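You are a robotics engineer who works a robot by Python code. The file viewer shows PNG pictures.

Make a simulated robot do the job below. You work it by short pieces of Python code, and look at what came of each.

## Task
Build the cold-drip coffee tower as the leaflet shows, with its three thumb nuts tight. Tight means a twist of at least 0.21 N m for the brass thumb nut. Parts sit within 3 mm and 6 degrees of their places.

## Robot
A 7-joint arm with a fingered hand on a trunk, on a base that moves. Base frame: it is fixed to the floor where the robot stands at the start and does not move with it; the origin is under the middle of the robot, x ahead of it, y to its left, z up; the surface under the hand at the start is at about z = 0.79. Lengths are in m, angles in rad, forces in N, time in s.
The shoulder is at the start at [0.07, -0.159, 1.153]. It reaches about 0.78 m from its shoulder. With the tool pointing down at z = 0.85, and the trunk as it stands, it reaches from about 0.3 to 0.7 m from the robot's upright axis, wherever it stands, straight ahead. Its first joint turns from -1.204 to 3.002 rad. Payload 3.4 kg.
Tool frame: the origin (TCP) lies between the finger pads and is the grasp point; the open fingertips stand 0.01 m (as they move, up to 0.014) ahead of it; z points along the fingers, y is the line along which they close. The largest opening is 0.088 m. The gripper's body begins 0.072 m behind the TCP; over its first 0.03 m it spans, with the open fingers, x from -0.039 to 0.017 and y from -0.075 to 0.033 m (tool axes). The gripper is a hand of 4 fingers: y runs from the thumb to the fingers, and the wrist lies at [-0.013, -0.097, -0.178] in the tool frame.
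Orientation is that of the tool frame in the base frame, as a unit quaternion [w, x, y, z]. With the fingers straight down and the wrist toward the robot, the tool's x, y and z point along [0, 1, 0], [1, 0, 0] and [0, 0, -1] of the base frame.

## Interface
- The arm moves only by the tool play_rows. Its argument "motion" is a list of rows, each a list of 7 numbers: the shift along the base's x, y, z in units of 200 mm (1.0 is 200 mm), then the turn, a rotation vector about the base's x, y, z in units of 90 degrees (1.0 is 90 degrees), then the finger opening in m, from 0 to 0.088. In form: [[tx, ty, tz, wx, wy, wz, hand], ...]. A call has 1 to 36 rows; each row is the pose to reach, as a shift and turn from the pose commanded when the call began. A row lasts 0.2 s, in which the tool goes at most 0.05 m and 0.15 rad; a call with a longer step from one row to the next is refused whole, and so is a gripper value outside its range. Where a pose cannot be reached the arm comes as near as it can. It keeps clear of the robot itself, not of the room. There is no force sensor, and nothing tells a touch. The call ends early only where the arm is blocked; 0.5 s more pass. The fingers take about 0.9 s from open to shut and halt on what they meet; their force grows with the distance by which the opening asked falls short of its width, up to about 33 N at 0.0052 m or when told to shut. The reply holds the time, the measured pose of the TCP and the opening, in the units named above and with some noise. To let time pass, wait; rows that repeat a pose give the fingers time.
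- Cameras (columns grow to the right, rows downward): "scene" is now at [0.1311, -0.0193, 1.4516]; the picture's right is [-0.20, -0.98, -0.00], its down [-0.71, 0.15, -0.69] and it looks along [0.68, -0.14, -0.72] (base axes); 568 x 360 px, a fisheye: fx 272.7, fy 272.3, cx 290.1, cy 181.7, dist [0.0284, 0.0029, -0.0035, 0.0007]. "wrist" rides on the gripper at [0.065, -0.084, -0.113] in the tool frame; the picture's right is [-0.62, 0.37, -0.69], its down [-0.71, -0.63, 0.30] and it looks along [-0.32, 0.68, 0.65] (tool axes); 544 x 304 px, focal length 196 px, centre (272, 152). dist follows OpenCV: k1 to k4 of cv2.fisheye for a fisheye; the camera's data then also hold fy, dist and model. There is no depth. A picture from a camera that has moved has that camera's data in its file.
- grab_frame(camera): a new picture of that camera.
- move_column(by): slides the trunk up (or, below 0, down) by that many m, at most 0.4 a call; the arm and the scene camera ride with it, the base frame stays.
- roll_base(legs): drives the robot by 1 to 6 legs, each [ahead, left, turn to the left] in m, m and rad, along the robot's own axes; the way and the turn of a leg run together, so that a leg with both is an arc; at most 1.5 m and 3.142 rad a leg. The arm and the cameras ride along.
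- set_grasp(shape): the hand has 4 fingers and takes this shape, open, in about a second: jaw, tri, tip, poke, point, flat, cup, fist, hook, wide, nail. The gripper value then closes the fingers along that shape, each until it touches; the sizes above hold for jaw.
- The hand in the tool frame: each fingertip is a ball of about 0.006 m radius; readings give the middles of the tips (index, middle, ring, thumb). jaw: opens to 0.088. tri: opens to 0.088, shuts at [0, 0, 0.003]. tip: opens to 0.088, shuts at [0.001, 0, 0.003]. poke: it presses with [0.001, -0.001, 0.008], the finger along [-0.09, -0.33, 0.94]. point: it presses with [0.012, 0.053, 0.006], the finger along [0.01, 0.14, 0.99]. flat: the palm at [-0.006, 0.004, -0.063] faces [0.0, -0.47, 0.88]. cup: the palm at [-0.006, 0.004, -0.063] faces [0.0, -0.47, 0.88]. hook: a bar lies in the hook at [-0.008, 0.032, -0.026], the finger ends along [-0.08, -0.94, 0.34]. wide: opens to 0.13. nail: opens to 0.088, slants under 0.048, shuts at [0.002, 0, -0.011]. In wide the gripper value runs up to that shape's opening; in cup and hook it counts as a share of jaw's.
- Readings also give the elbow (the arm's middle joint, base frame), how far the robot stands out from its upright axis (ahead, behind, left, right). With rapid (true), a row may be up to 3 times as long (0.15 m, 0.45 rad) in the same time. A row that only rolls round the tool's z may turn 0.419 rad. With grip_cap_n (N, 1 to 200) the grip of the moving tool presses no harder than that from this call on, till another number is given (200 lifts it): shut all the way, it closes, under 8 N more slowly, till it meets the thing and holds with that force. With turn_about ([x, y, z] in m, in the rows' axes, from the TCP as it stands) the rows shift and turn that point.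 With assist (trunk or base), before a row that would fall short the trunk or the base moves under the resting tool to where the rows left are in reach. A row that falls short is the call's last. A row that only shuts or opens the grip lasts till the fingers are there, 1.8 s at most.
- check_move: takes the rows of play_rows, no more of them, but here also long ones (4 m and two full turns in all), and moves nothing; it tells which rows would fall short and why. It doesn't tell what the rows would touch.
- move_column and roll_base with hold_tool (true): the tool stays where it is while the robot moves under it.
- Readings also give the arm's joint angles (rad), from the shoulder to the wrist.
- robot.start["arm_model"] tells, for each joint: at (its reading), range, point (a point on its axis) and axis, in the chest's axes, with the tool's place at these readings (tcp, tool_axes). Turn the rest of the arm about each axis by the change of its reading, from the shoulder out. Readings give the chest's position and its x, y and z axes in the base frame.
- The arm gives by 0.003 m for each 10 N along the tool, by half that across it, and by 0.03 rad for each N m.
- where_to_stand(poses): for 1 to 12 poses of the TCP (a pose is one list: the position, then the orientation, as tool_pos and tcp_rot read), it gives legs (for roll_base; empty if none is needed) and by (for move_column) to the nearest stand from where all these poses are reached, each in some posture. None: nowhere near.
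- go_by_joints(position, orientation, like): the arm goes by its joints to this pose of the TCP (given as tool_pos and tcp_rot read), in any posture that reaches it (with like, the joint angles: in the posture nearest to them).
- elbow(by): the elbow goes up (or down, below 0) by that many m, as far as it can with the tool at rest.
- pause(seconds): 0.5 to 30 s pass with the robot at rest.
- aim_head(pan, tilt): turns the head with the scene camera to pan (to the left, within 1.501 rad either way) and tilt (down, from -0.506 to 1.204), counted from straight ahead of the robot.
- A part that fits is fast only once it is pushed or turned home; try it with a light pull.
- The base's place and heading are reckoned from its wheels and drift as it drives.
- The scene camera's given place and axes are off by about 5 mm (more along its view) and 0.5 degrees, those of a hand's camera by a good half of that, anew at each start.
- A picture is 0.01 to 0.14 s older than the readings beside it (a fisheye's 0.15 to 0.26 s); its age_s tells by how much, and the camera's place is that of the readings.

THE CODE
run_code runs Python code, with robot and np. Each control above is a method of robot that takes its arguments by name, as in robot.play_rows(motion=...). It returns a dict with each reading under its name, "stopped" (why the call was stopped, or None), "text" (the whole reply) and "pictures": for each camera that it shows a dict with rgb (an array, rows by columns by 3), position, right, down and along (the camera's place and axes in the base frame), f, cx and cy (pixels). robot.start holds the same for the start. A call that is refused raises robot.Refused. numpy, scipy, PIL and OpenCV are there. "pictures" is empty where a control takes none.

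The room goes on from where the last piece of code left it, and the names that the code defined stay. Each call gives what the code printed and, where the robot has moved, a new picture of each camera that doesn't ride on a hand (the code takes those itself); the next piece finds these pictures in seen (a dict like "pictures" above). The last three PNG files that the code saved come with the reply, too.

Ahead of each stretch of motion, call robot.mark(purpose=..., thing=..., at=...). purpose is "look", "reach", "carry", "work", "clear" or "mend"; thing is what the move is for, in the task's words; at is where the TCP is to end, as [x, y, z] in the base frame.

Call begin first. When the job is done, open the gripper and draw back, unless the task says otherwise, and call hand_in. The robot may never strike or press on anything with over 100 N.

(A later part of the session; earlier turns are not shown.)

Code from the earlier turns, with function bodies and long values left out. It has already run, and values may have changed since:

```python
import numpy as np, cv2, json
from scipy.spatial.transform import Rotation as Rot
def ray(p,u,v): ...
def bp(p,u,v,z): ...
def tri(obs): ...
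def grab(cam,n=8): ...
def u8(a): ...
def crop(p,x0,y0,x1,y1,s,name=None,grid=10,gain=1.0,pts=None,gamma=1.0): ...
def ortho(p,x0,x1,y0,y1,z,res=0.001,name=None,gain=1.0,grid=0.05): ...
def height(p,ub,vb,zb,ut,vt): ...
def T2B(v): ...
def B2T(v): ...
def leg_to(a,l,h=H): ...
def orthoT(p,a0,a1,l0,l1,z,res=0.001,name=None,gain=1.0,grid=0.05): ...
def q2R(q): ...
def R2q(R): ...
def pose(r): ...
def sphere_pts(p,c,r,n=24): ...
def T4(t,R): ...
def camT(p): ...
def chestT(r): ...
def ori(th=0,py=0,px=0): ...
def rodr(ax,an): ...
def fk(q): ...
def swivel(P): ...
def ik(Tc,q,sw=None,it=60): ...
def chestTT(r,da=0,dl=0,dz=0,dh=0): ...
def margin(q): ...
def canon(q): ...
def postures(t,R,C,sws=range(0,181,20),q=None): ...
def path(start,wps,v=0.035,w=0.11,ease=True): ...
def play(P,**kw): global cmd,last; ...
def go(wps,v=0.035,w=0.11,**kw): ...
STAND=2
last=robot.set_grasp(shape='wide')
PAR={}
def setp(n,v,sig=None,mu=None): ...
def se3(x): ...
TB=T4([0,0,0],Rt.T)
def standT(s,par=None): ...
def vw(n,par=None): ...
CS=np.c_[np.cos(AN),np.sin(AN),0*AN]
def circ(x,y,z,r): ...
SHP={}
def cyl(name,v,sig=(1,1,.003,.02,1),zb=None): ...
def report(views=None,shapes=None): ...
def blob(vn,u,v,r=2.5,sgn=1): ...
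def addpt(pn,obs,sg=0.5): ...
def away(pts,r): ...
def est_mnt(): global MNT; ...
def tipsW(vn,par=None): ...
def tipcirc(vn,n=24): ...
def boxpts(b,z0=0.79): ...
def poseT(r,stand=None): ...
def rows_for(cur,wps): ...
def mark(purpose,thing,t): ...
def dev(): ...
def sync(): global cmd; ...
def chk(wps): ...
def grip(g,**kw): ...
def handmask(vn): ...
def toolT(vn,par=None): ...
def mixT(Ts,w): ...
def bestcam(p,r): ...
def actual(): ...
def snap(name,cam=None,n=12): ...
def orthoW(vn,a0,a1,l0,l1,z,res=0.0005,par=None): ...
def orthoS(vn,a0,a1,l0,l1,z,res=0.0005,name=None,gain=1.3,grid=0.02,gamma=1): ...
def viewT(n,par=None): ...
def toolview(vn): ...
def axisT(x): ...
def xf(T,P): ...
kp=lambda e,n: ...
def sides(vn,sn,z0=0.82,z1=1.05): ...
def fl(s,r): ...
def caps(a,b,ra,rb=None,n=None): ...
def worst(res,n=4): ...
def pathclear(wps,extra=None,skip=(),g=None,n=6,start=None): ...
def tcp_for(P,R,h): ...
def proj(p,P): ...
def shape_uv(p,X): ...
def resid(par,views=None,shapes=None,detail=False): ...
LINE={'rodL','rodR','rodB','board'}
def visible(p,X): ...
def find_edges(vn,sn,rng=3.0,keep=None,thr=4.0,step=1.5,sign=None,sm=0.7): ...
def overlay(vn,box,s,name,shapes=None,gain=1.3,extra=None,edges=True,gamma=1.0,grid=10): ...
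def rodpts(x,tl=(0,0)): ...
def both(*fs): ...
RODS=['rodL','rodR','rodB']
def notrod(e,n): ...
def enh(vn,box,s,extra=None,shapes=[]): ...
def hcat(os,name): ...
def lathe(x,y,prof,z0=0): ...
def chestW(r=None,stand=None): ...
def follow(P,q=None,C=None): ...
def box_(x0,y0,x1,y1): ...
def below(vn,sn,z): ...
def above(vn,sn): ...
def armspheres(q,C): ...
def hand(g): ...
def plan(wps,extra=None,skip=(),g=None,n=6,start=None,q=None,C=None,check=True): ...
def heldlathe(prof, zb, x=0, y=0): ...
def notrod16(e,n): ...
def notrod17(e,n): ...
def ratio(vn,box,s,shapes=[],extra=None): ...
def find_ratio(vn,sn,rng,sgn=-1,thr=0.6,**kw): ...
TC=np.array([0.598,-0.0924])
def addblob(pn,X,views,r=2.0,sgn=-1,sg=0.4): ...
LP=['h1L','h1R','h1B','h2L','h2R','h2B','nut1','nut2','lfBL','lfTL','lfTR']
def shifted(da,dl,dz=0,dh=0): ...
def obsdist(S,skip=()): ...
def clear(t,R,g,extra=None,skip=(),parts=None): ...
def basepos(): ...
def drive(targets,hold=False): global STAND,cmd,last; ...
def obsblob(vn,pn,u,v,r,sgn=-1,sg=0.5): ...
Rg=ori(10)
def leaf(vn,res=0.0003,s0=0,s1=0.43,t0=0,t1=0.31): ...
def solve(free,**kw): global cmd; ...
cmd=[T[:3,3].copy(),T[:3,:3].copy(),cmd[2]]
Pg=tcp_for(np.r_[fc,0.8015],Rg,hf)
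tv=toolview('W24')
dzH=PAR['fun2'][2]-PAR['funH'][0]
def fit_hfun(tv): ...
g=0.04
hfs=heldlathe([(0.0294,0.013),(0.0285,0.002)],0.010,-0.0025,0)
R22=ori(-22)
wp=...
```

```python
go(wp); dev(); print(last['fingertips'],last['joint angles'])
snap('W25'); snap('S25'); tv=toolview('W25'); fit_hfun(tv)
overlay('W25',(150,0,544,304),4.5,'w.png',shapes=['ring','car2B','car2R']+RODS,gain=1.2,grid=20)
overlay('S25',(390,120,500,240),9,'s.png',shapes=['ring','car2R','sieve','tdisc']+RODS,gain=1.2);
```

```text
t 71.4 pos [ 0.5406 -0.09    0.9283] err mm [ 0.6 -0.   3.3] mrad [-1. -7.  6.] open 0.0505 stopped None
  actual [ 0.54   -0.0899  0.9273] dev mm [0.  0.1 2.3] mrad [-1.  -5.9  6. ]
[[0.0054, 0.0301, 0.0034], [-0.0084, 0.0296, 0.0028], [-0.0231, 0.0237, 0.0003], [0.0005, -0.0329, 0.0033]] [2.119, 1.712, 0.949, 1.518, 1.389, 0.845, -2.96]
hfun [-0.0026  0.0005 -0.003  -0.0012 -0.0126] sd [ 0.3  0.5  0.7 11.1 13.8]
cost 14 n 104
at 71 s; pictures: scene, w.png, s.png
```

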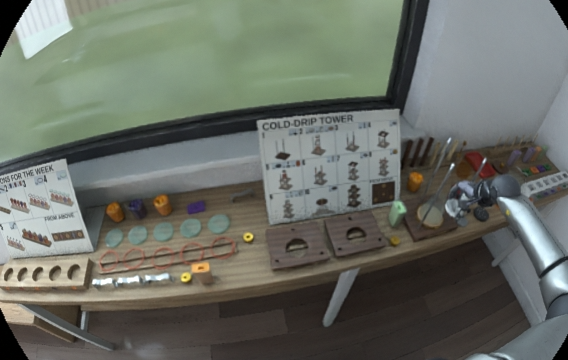

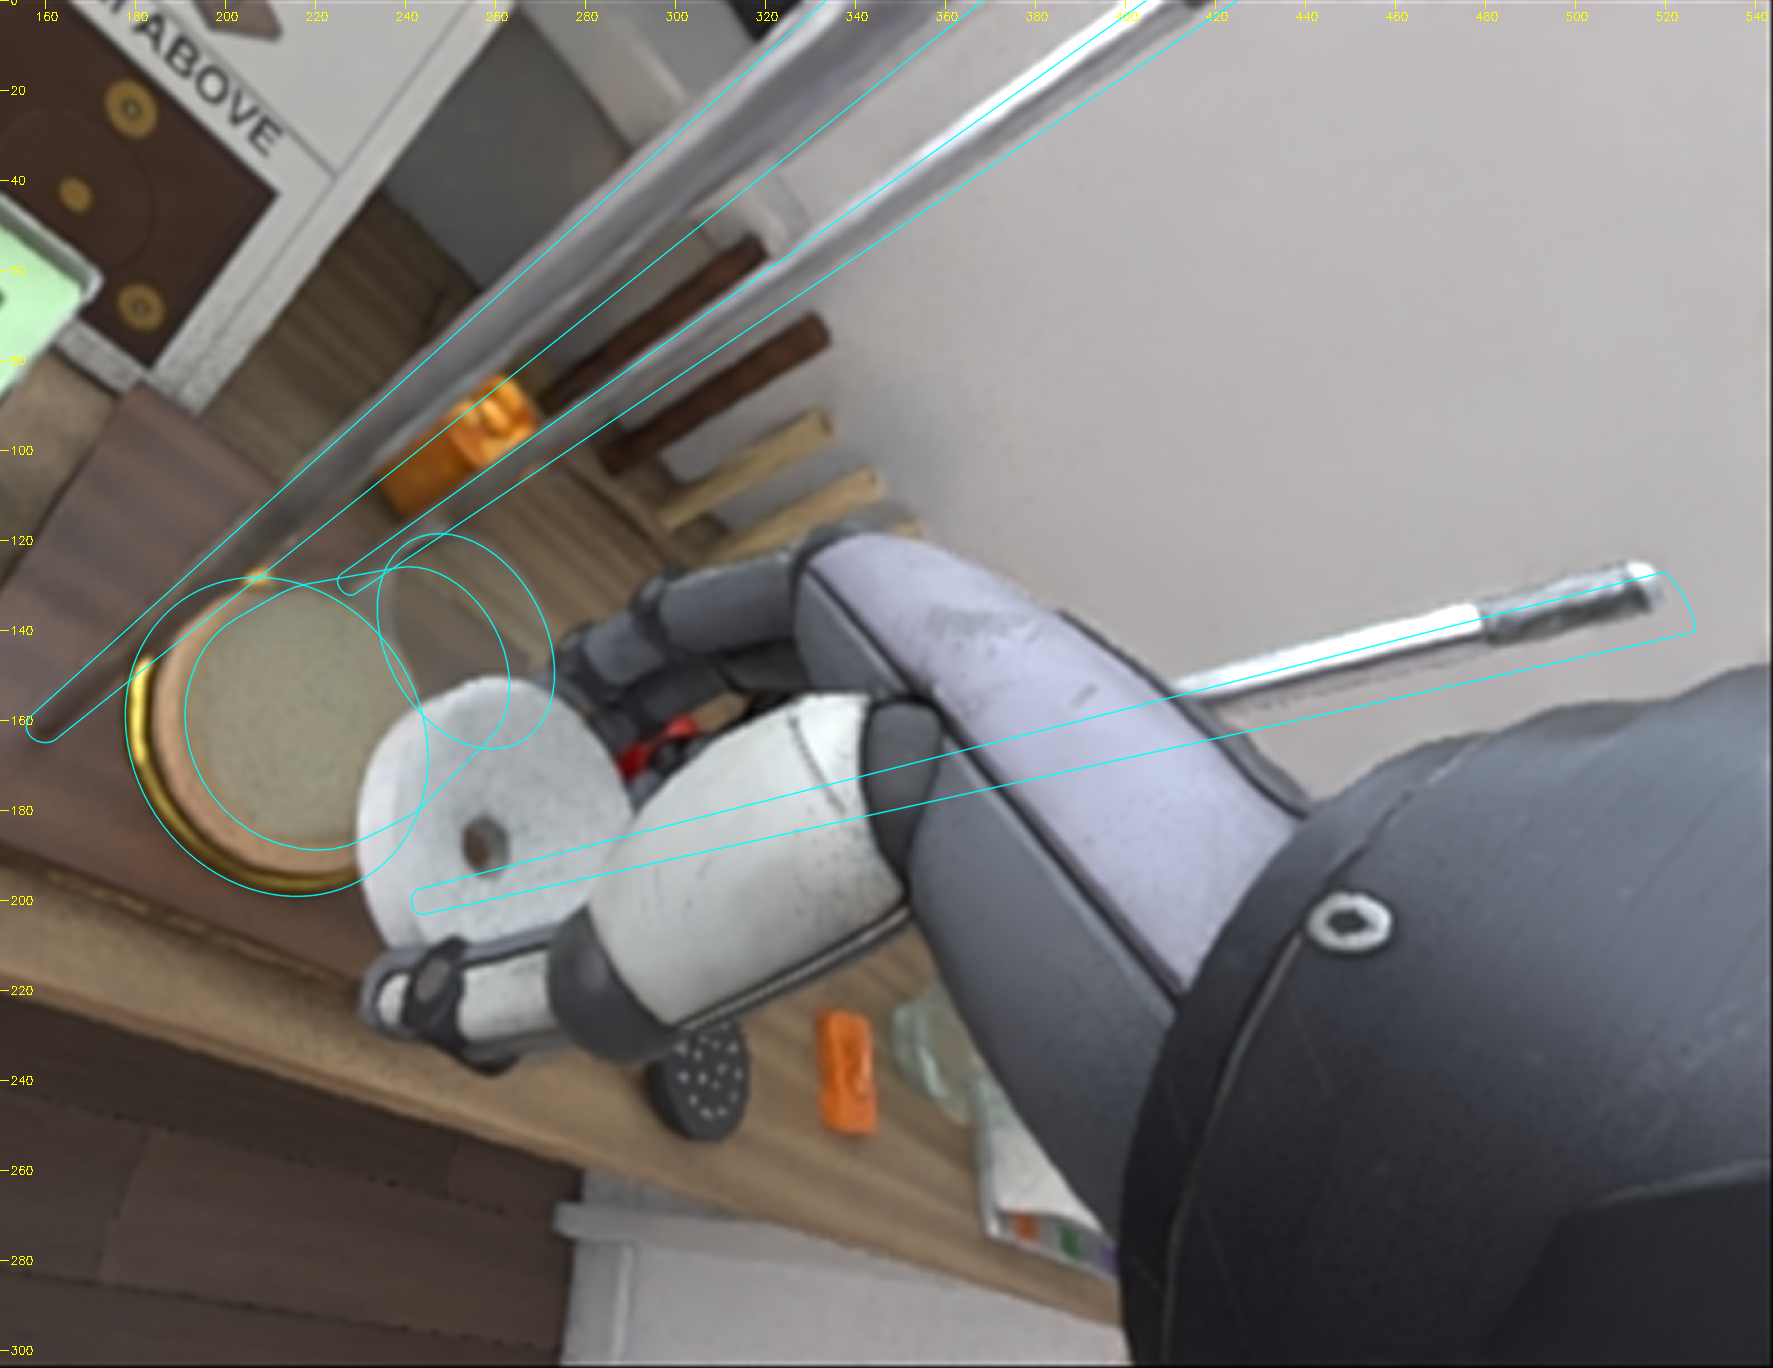

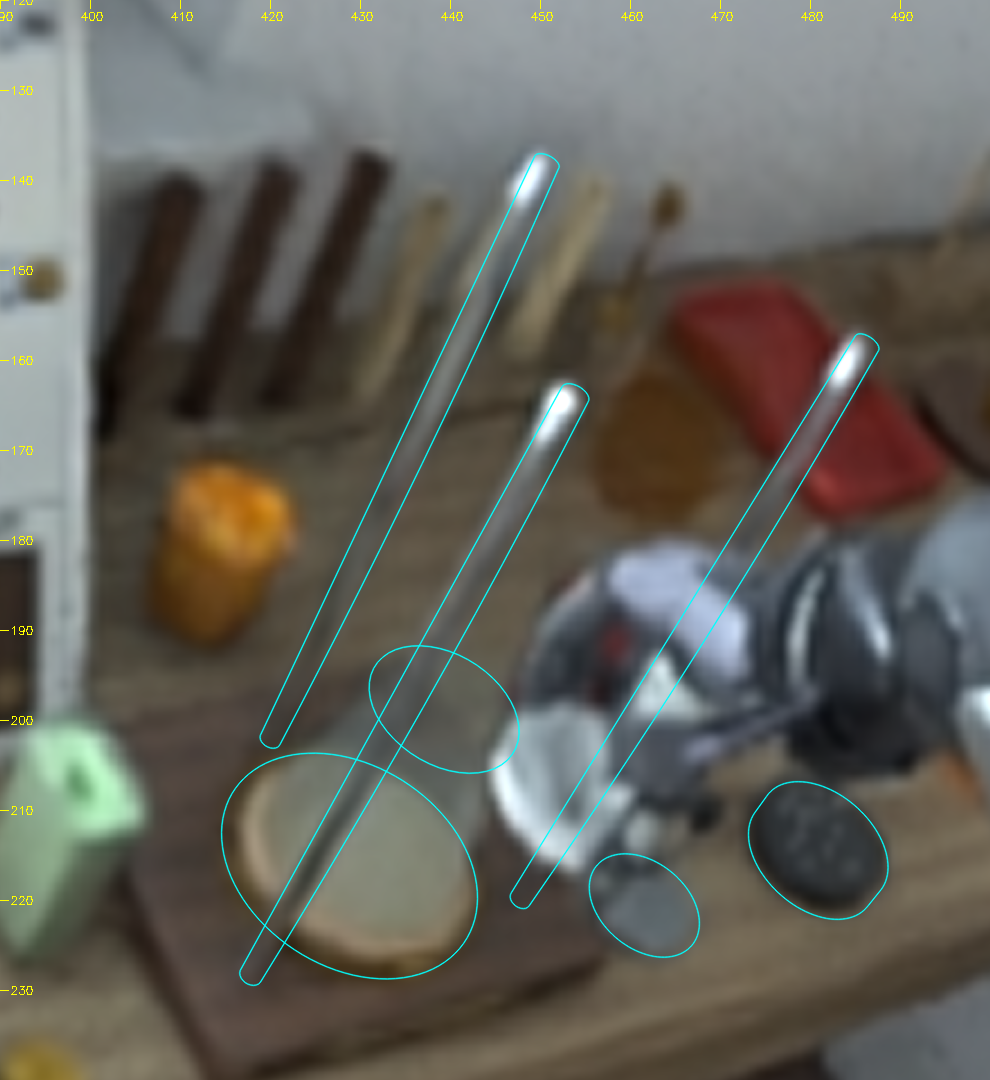

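```python
for rng in(2.5,1.3):
    find_edges('W25','ring',rng,sign=(-0.7,-0.8,0.6),keep=lambda e,n:(e[:,0]<226)&(e[:,1]>150))
    find_edges('W25','sieve',rng,sign=(1,0.7,0.3),keep=lambda e,n:(e[:,1]>234))
    find_edges('S25','sieve',rng,sign=(1,0.7,0.3)); find_edges('S25','tdisc',rng,sign=(0.3,-0.3,-1),keep=lambda e,n:e[:,1]>219)
    solve(['st3','n_W25','n_W21','n_W22','n_W23']+LP+['fun2'],shapes=['ring','sieve','tdisc','funT','funB']+LP,show=['st3','n_W25'] if rng<2 else False)
PAR['rodR'][3]=PAR['rodL'][3]=PAR['rodB'][3]=1.067
hcat([overlay('W25',(150,0,430,204),4.5,None,shapes=['ring','car2B','car2R']+RODS,gain=1.2,grid=20),overlay('W25',(440,105,544,165),7,None,shapes=RODS,gain=1.1)],'w.png')
```

```text
st3 [ 0.0012 -0.0026 -0.0001] sd [0.3 0.3 0.7]
n_W25 [ 0.0001  0.0001 -0.0001 -0.      0.0003 -0.0004] sd [0.3 0.3 0.3 0.9 0.9 1. ]
cost 358 n 2868
at 71 s; pictures: w.png
```

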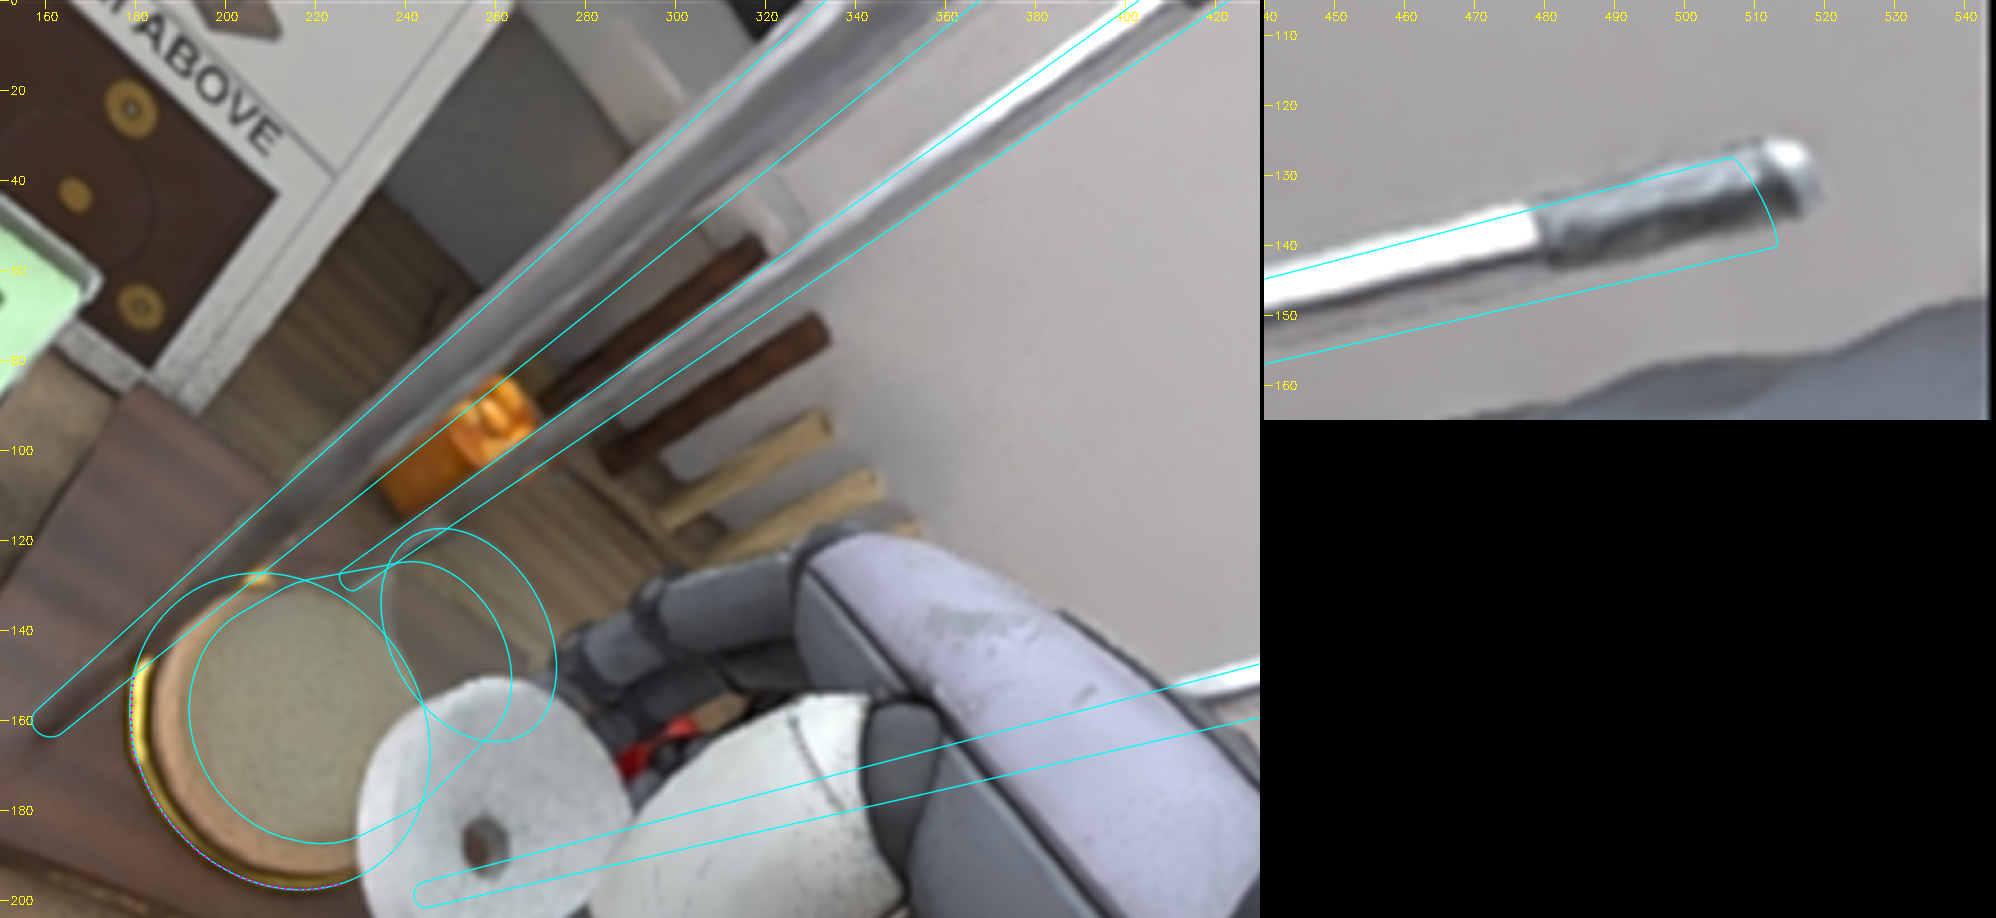

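```python
setp('car2',[*TC,0.818,0,0],[1,1,.0007,.003,.003])
for rng in(2.0,1.3):
    find_edges('W20','ring',rng,sign=(-0.7,-0.8,0.6),keep=lambda e,n:(e[:,0]<226)|((e[:,1]>168)&(e[:,0]<252)))
    find_ratio('W20','car2B',rng,keep=lambda e,n:(e[:,0]<226)|((e[:,1]>155)&(e[:,0]<266))|((e[:,0]>237)&(e[:,0]<250)&(e[:,1]<115)),sm=1.2)
    find_ratio('W20','car2R',rng,keep=lambda e,n:(e[:,0]>281)&(e[:,1]<123),sm=1.2)
    find_ratio('W25','car2B',rng,keep=lambda e,n:(e[:,0]<226)&(e[:,1]>134),sm=1.2)
    find_ratio('W25','car2R',rng,keep=lambda e,n:(e[:,0]>255)&(e[:,1]<140),sm=1.2)
    solve(['car2','n_W20','n_W25'],views=['W20','W25'],shapes=['car2B','car2R','ring','sieve'],show=['car2','n_W20'] if rng<2 else False)
print(PAR['ring'])
hf=PAR['hfun'][:3].copy(); mouth=PAR['car2'][:2].copy()
T=toolT('W25'); print(T[:3,3]-cmd[0],Rot.from_matrix(T[:3,:3]@cmd[1].T).as_rotvec())
cmd=[T[:3,3]-[0,0,0.0005],T[:3,:3].copy(),g]
P0=tcp_for(np.r_[mouth,0.8958+0.0143+0.007],R22,hf); print(P0)
plan([(P0,R22,g),(P0-[0,0,0.008],R22,g)],hfs,['table','car'],0.066)
```

```text
car2 [ 5.986e-01 -9.200e-02  8.187e-01 -8.000e-04  4.000e-04] sd [0.2 0.2 0.3 2.8 2.9]
n_W20 [-0.0001 -0.0002  0.0004  0.0006 -0.0001  0.0001] sd [0.3 0.3 0.3 0.9 0.9 1.2]
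cost 52 n 331
[ 0.59877496 -0.09208264  0.81278211  0.04899568]
[-7.80996638e-05 -6.62855286e-07  2.71354677e-03] [-0.00099735 -0.00602389  0.00602968]
[ 0.59908043 -0.08935879  0.91412324]
[('fing/rodB', 4.5), ('palm/rodR', 15.5), ('wrist/rodL', 16.0), ('cam/rodL', 16.3), ('fing/rodR', 16.4), ('palm/rodL', 16.6)] | margin [0.85 0.88 1.63 1.02 1.31 1.18 0.05] | q [ 1.99  1.4   0.83  1.27  1.55  0.65 -2.84] sw 73 | every row is in reach
at 71 s; pictures: scene
```

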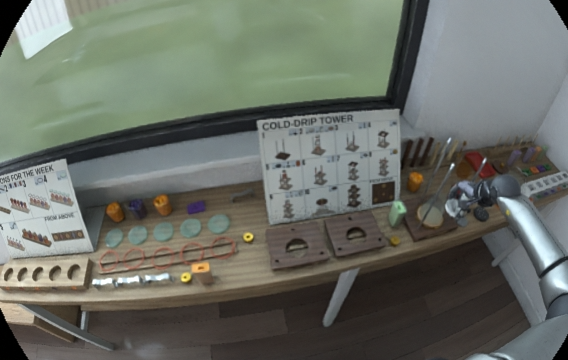

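```python
R24=ori(-24); P0=tcp_for(np.r_[mouth,0.8963+0.0143+0.007],R24,hf)
go([(P0+[-0.015,0,0.005],R24,g),(P0,R24,g)],v=0.018); dev()
snap('W26'); snap('S26')
overlay('W26',(140,110,330,280),6,'w.png',shapes=['ring','car2B','car2R'],gain=1.2,grid=20)
overlay('S26',(405,165,475,235),12,'s.png',shapes=['ring','car2R'],gain=1.2);
```

```text
t 72.8 pos [ 0.6005 -0.0883  0.9155] err mm [1.3 1.1 0.9] mrad [-0.  0.  1.] open 0.0505 stopped None
  actual [ 0.6001 -0.0884  0.9145] dev mm [ 0.9  1.  -0.1] mrad [ 0.6 -0.8 -0.2]
at 73 s; pictures: scene, w.png, s.png
```

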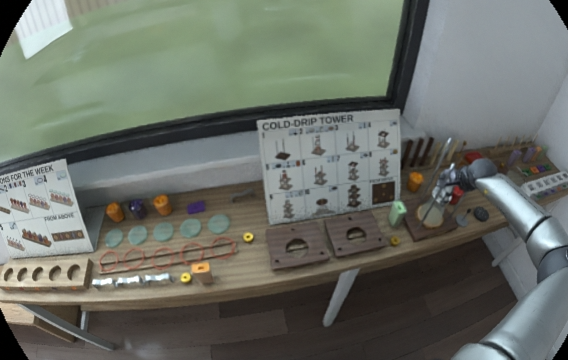

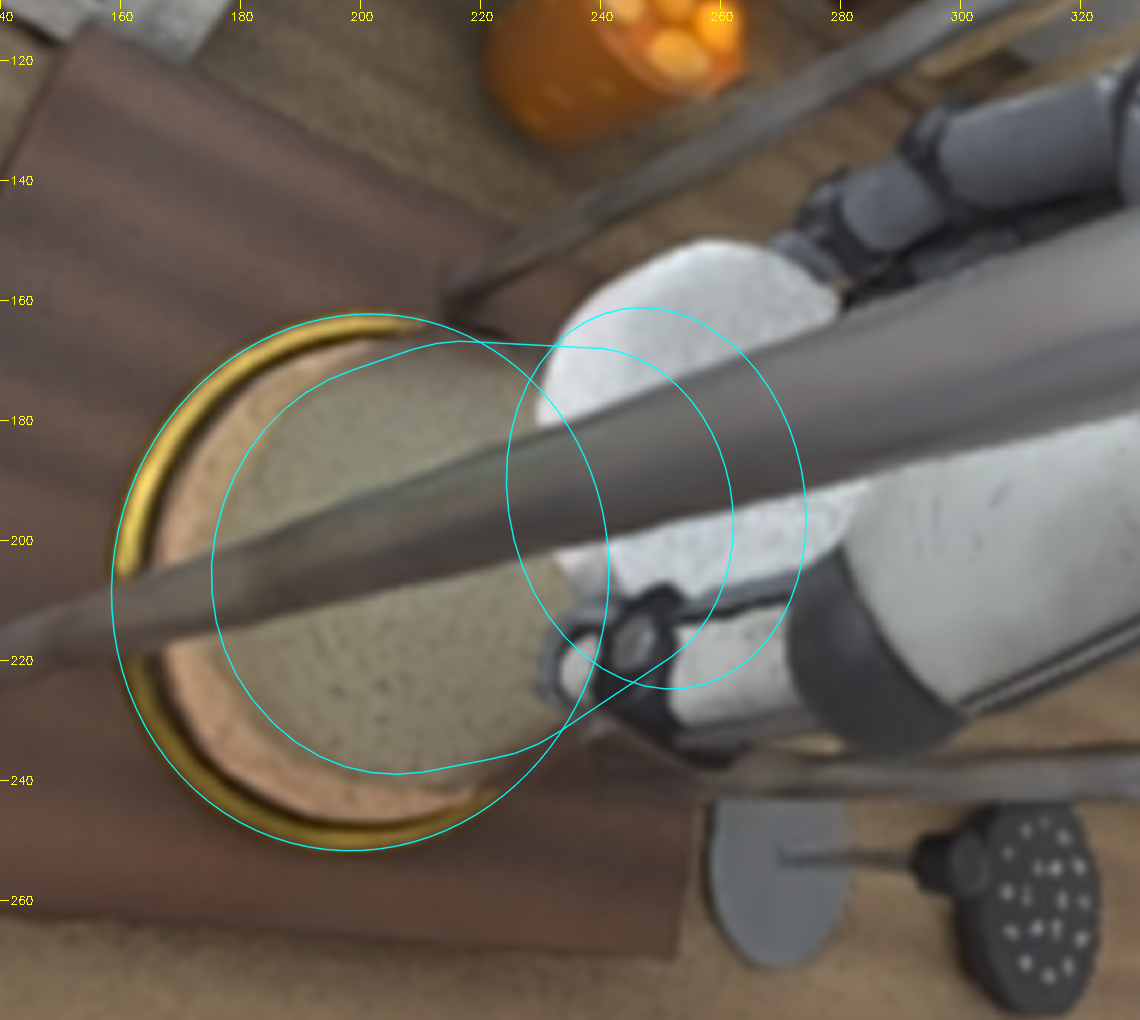

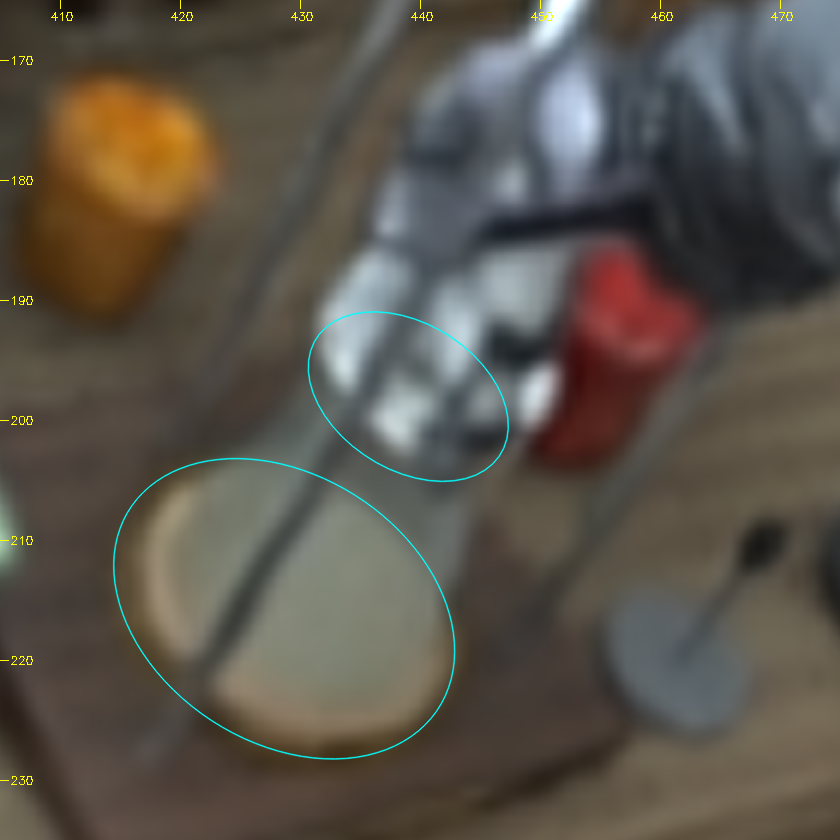

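```python
P1=P0+[-0.0009,-0.001,0]
go([(np.r_[P1[:2],0.9095],R24,g),(np.r_[P1[:2],0.9050],R24,g)],v=0.004); dev(); print(last['fingertips'])
snap('W27'); tv=toolview('W27')
overlay(tv,(200,130,320,250),8,'w.png',shapes=['hfunT','hfunB'],gain=1.1);
```

```text
t 74.1 pos [ 0.6008 -0.0891  0.9048] err mm [ 2.6  1.2 -0.2] mrad [-0. -3.  1.] open 0.0505 stopped None
  actual [ 0.5995 -0.0892  0.9038] dev mm [ 1.3  1.2 -1.2] mrad [ 0.8 -2.2  0.5]
[[0.0054, 0.0301, 0.0034], [-0.0084, 0.0296, 0.0028], [-0.0231, 0.0237, 0.0003], [0.0008, -0.0328, 0.0031]]
at 74 s; pictures: scene, w.png
```

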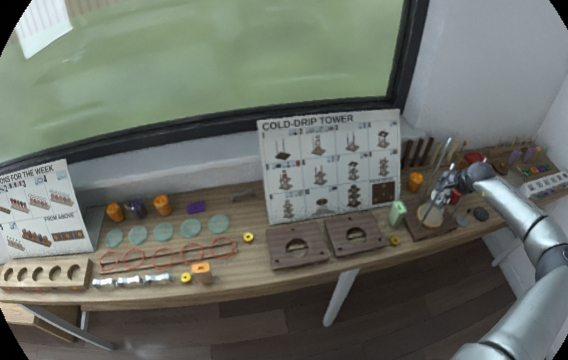

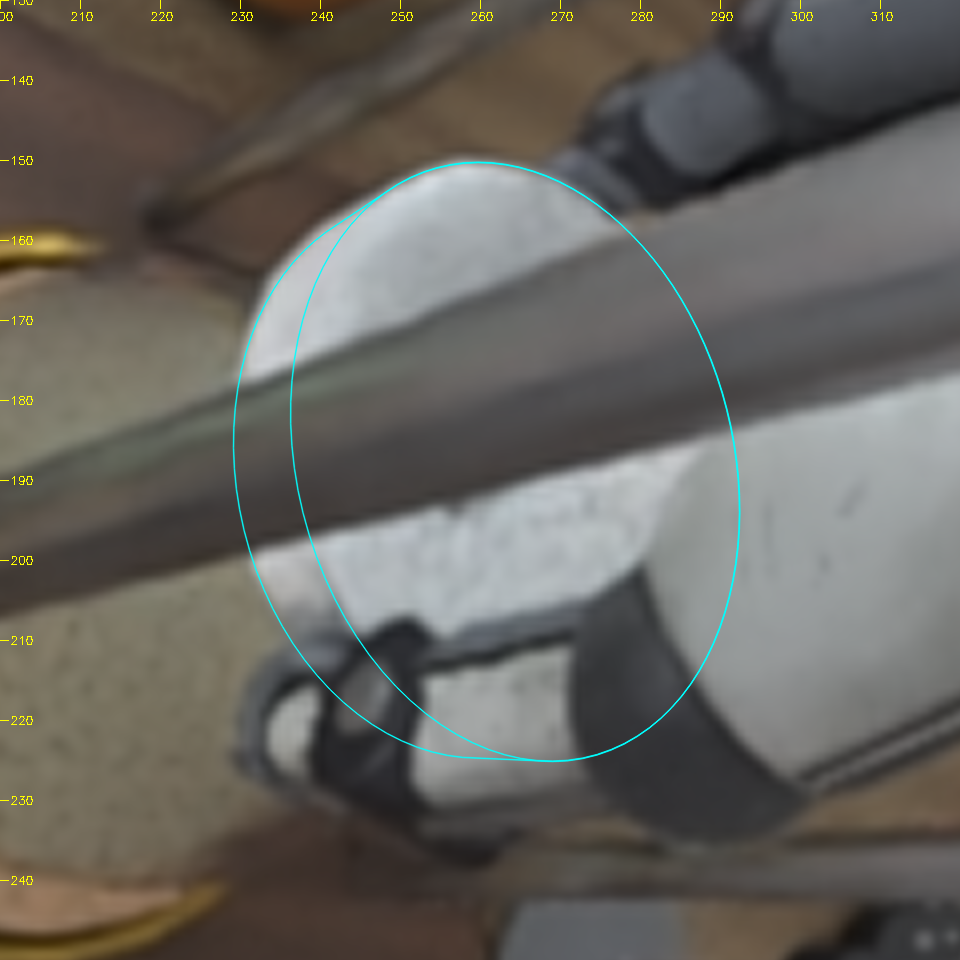

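```python
go([(np.r_[P1[:2]-[0.0003,0.0002],0.9012],R24,g)],v=0.003); dev(); print(last['fingertips'])
snap('W28'); tv=toolview('W28')
hcat([overlay(tv,(200,130,320,250),7,None,shapes=['hfunT','hfunB'],gain=1.1),ratio('W28',(160,140,290,260),7,shapes=['car2B','ring'])],'w.png')
```

```text
t 74.6 pos [ 0.5996 -0.0902  0.9038] err mm [1.6 0.4 2.6] mrad [-0. -3.  1.] open 0.0505 stopped None
  actual [ 0.5998 -0.0894  0.9031] dev mm [1.8 1.2 1.9] mrad [-0.2 -2.3  2.1]
[[0.0054, 0.0301, 0.0034], [-0.0084, 0.0296, 0.0028], [-0.0231, 0.0237, 0.0003], [0.0008, -0.0328, 0.0031]]
at 75 s; pictures: scene, w.png
```

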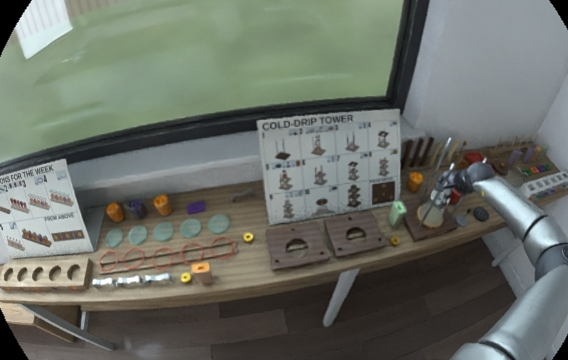

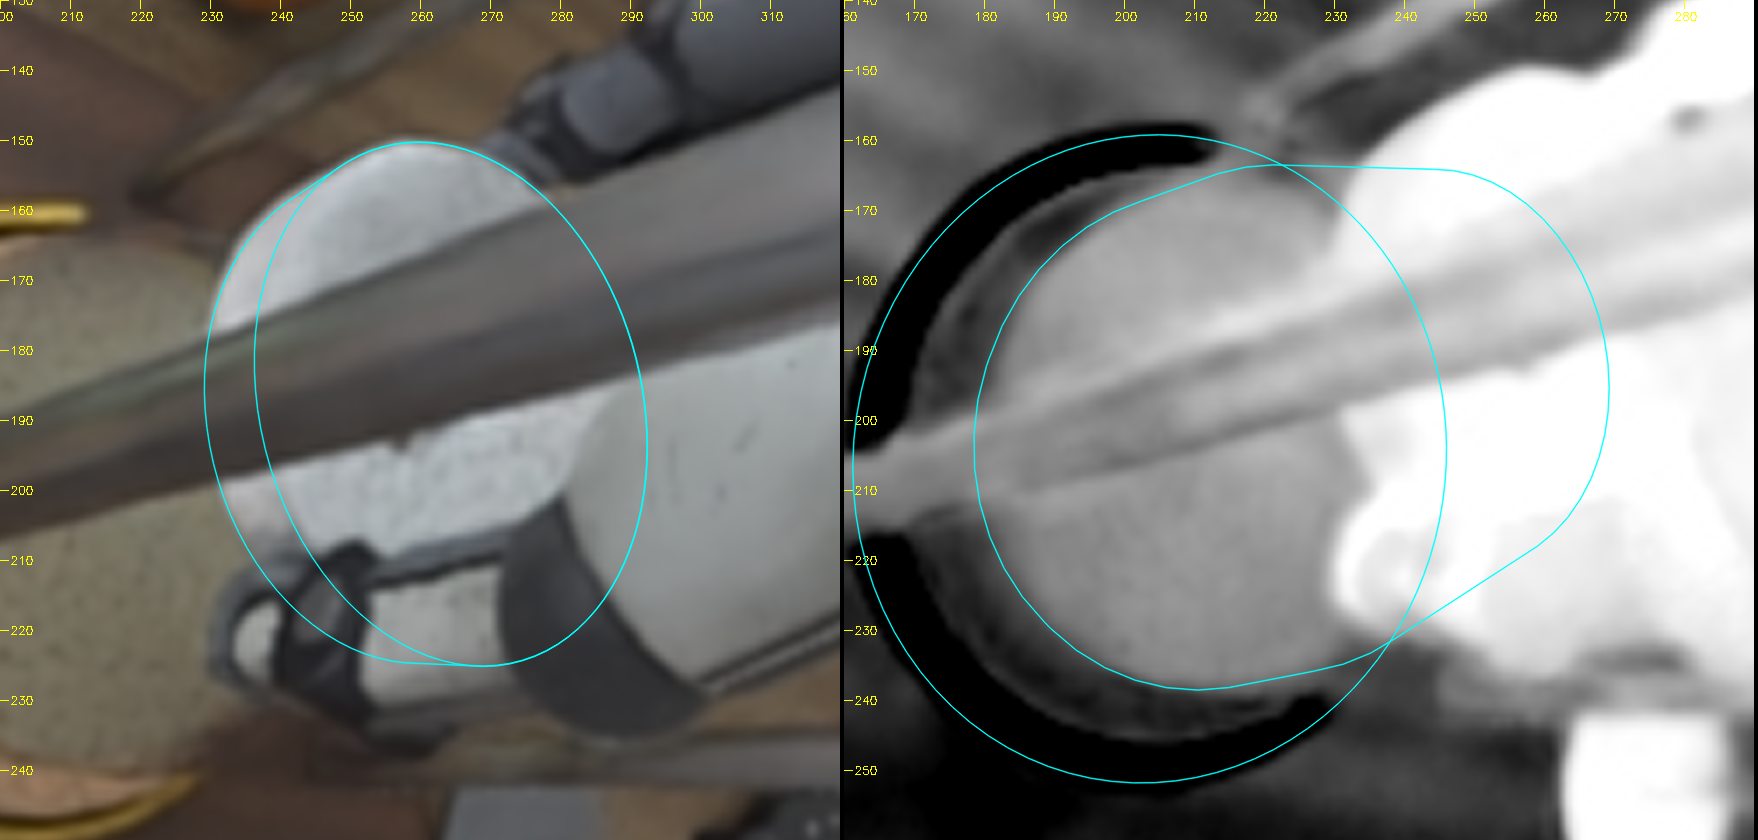

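```python
mark('clear','funnel',[0.53,-0.09,0.935])
Pr=np.r_[cmd[0][:2],0.9040]
play([(Pr,R24,g),(Pr,R24,0.055),(Pr,R24,0.066),(Pr,R24,0.066)]); dev()
wp=[(Pr+[-0.001,0,0.022],R24,0.068),([0.535,-0.09,0.935],ori(-14),0.06)]
plan(wp,skip=['car'])
go(wp,v=0.022); dev()
snap('W29'); snap('S29')
setp('fun3',[*mouth,0.905,0,0],[.01,.01,.01,.1,.1])
SHP['fun3T']=(['fun3'],lambda par:xf(axisT(par['fun3']),circ(0,0,0,0.0294)))
SHP['fun3B']=(['fun3'],lambda par:xf(axisT(par['fun3']),np.r_[circ(0,0,0,0.0294),circ(0,0,-0.0106,0.0285)]))
SHP['fun3H']=(['fun3'],lambda par:xf(axisT(par['fun3']),circ(0,0,-dzH,0.0055)))
hcat([overlay('W29',(170,90,310,220),7,None,shapes=['fun3T','fun3B','fun3H','ring'],gain=1.1),overlay('S29',(410,175,465,235),14,None,shapes=['fun3T'],gain=1.2)],'w.png')
```

```text
t 76.0 pos [ 0.5996 -0.0901  0.9041] err mm [1.6 0.5 0.1] mrad [-0. -3.  1.] open 0.0674 stopped None
  actual [ 0.5993 -0.0906  0.9038] dev mm [ 1.3 -0.  -0.2] mrad [-0.8 -2.   1. ]
[('fing/rodB', 7.5), ('palm/rodR', 14.8), ('cam/rodL', 15.4), ('wrist/rodL', 15.7), ('palm/rodL', 16.6), ('fing/rodR', 17.0)] | margin [ 0.81  0.85  1.62  1.02  1.36  1.13 -0.1 ] | q [ 2.16  1.72  0.95  1.49  1.46  0.88 -3.1 ] sw 92 | would fall short: row 2 (row 2: joint 7 at its end (1 is at the shoulder); short by 0.014 m and 0.035 rad; another posture of the arm reaches the last pose; with assist the robot looks for a place from which the rows are in reach)
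t 79.0 pos [ 0.5439 -0.0884  0.935 ] err mm [8.9 1.6 0. ] mrad [  3.   0. -34.] open 0.0629 stopped None
  actual [ 0.5443 -0.0876  0.9342] dev mm [ 9.3  2.4 -0.8] mrad [  2.   -0.7 -35.6]
at 79 s; pictures: scene, w.png
```

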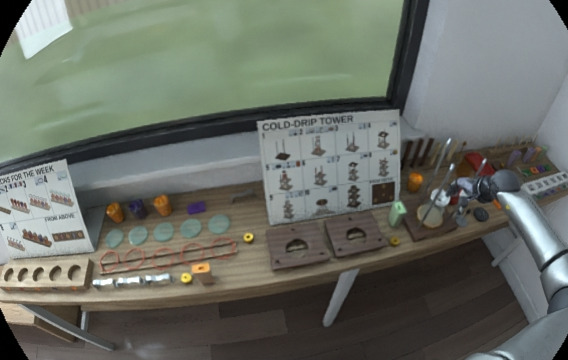

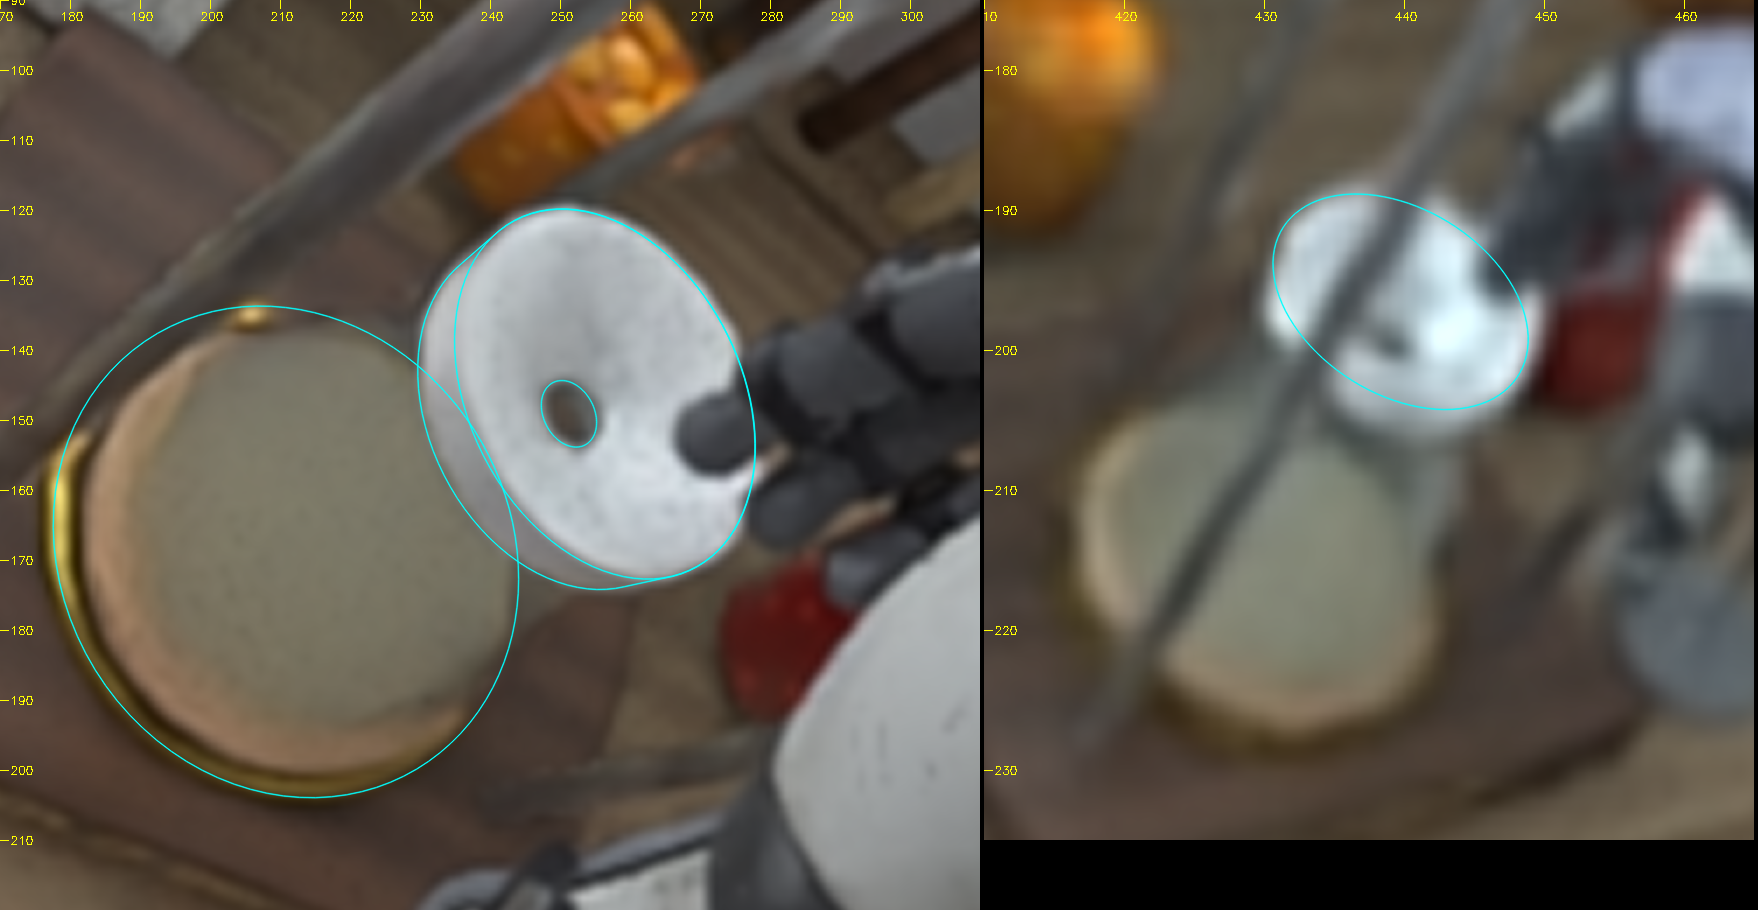

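```python
r=robot.check_move(motion=[[0,0,0,0,0,0,0.06]]); print(r['text'])
ft=xf(standT(STAND)@TB,np.array(r['fingertips at the last pose, as now bent (base frame)'])); print(ft.mean(0)-tipsW('W29').mean(0))
for i in range(6):
    n='tube%d'%i; cyl(n,[0.8315,-0.1145-0.046*i,0.797,0.914 if i<3 else 0.897,0.0078],(1,1,.003,.02,.002)); LINE.add(n)
    SHP[n]=([n],lambda par,n=n:np.concatenate([CS[::3]*par[n][4]+[par[n][0],par[n][1],z] for z in np.linspace(par[n][2],par[n][3],3)]))
TUB=['tube%d'%i for i in range(6)]
overlay('W14',(190,0,400,260),6,'w.png',shapes=TUB,gain=1.5)
hcat([overlay('W12',(260,0,410,130),6,None,shapes=TUB,gain=1.4),overlay('W4',(150,0,330,125),5.5,None,shapes=TUB,gain=1.3)],'w2.png')
hcat([overlay('S14',(280,125,390,195),9,None,shapes=TUB,gain=1.4),overlay('S1',(280,140,390,220),9,None,shapes=TUB,gain=1.4)],'s.png')
```

```text
every row is in reach
fingertips at the last pose, as now bent (base frame): [[0.521, -0.272, 0.931], [0.513, -0.283, 0.932], [0.505, -0.295, 0.935], [0.458, -0.234, 0.932]]
[ 0.00113526 -0.00062228  0.00062911]
at 79 s; pictures: scene, w.png, w2.png, s.png
```

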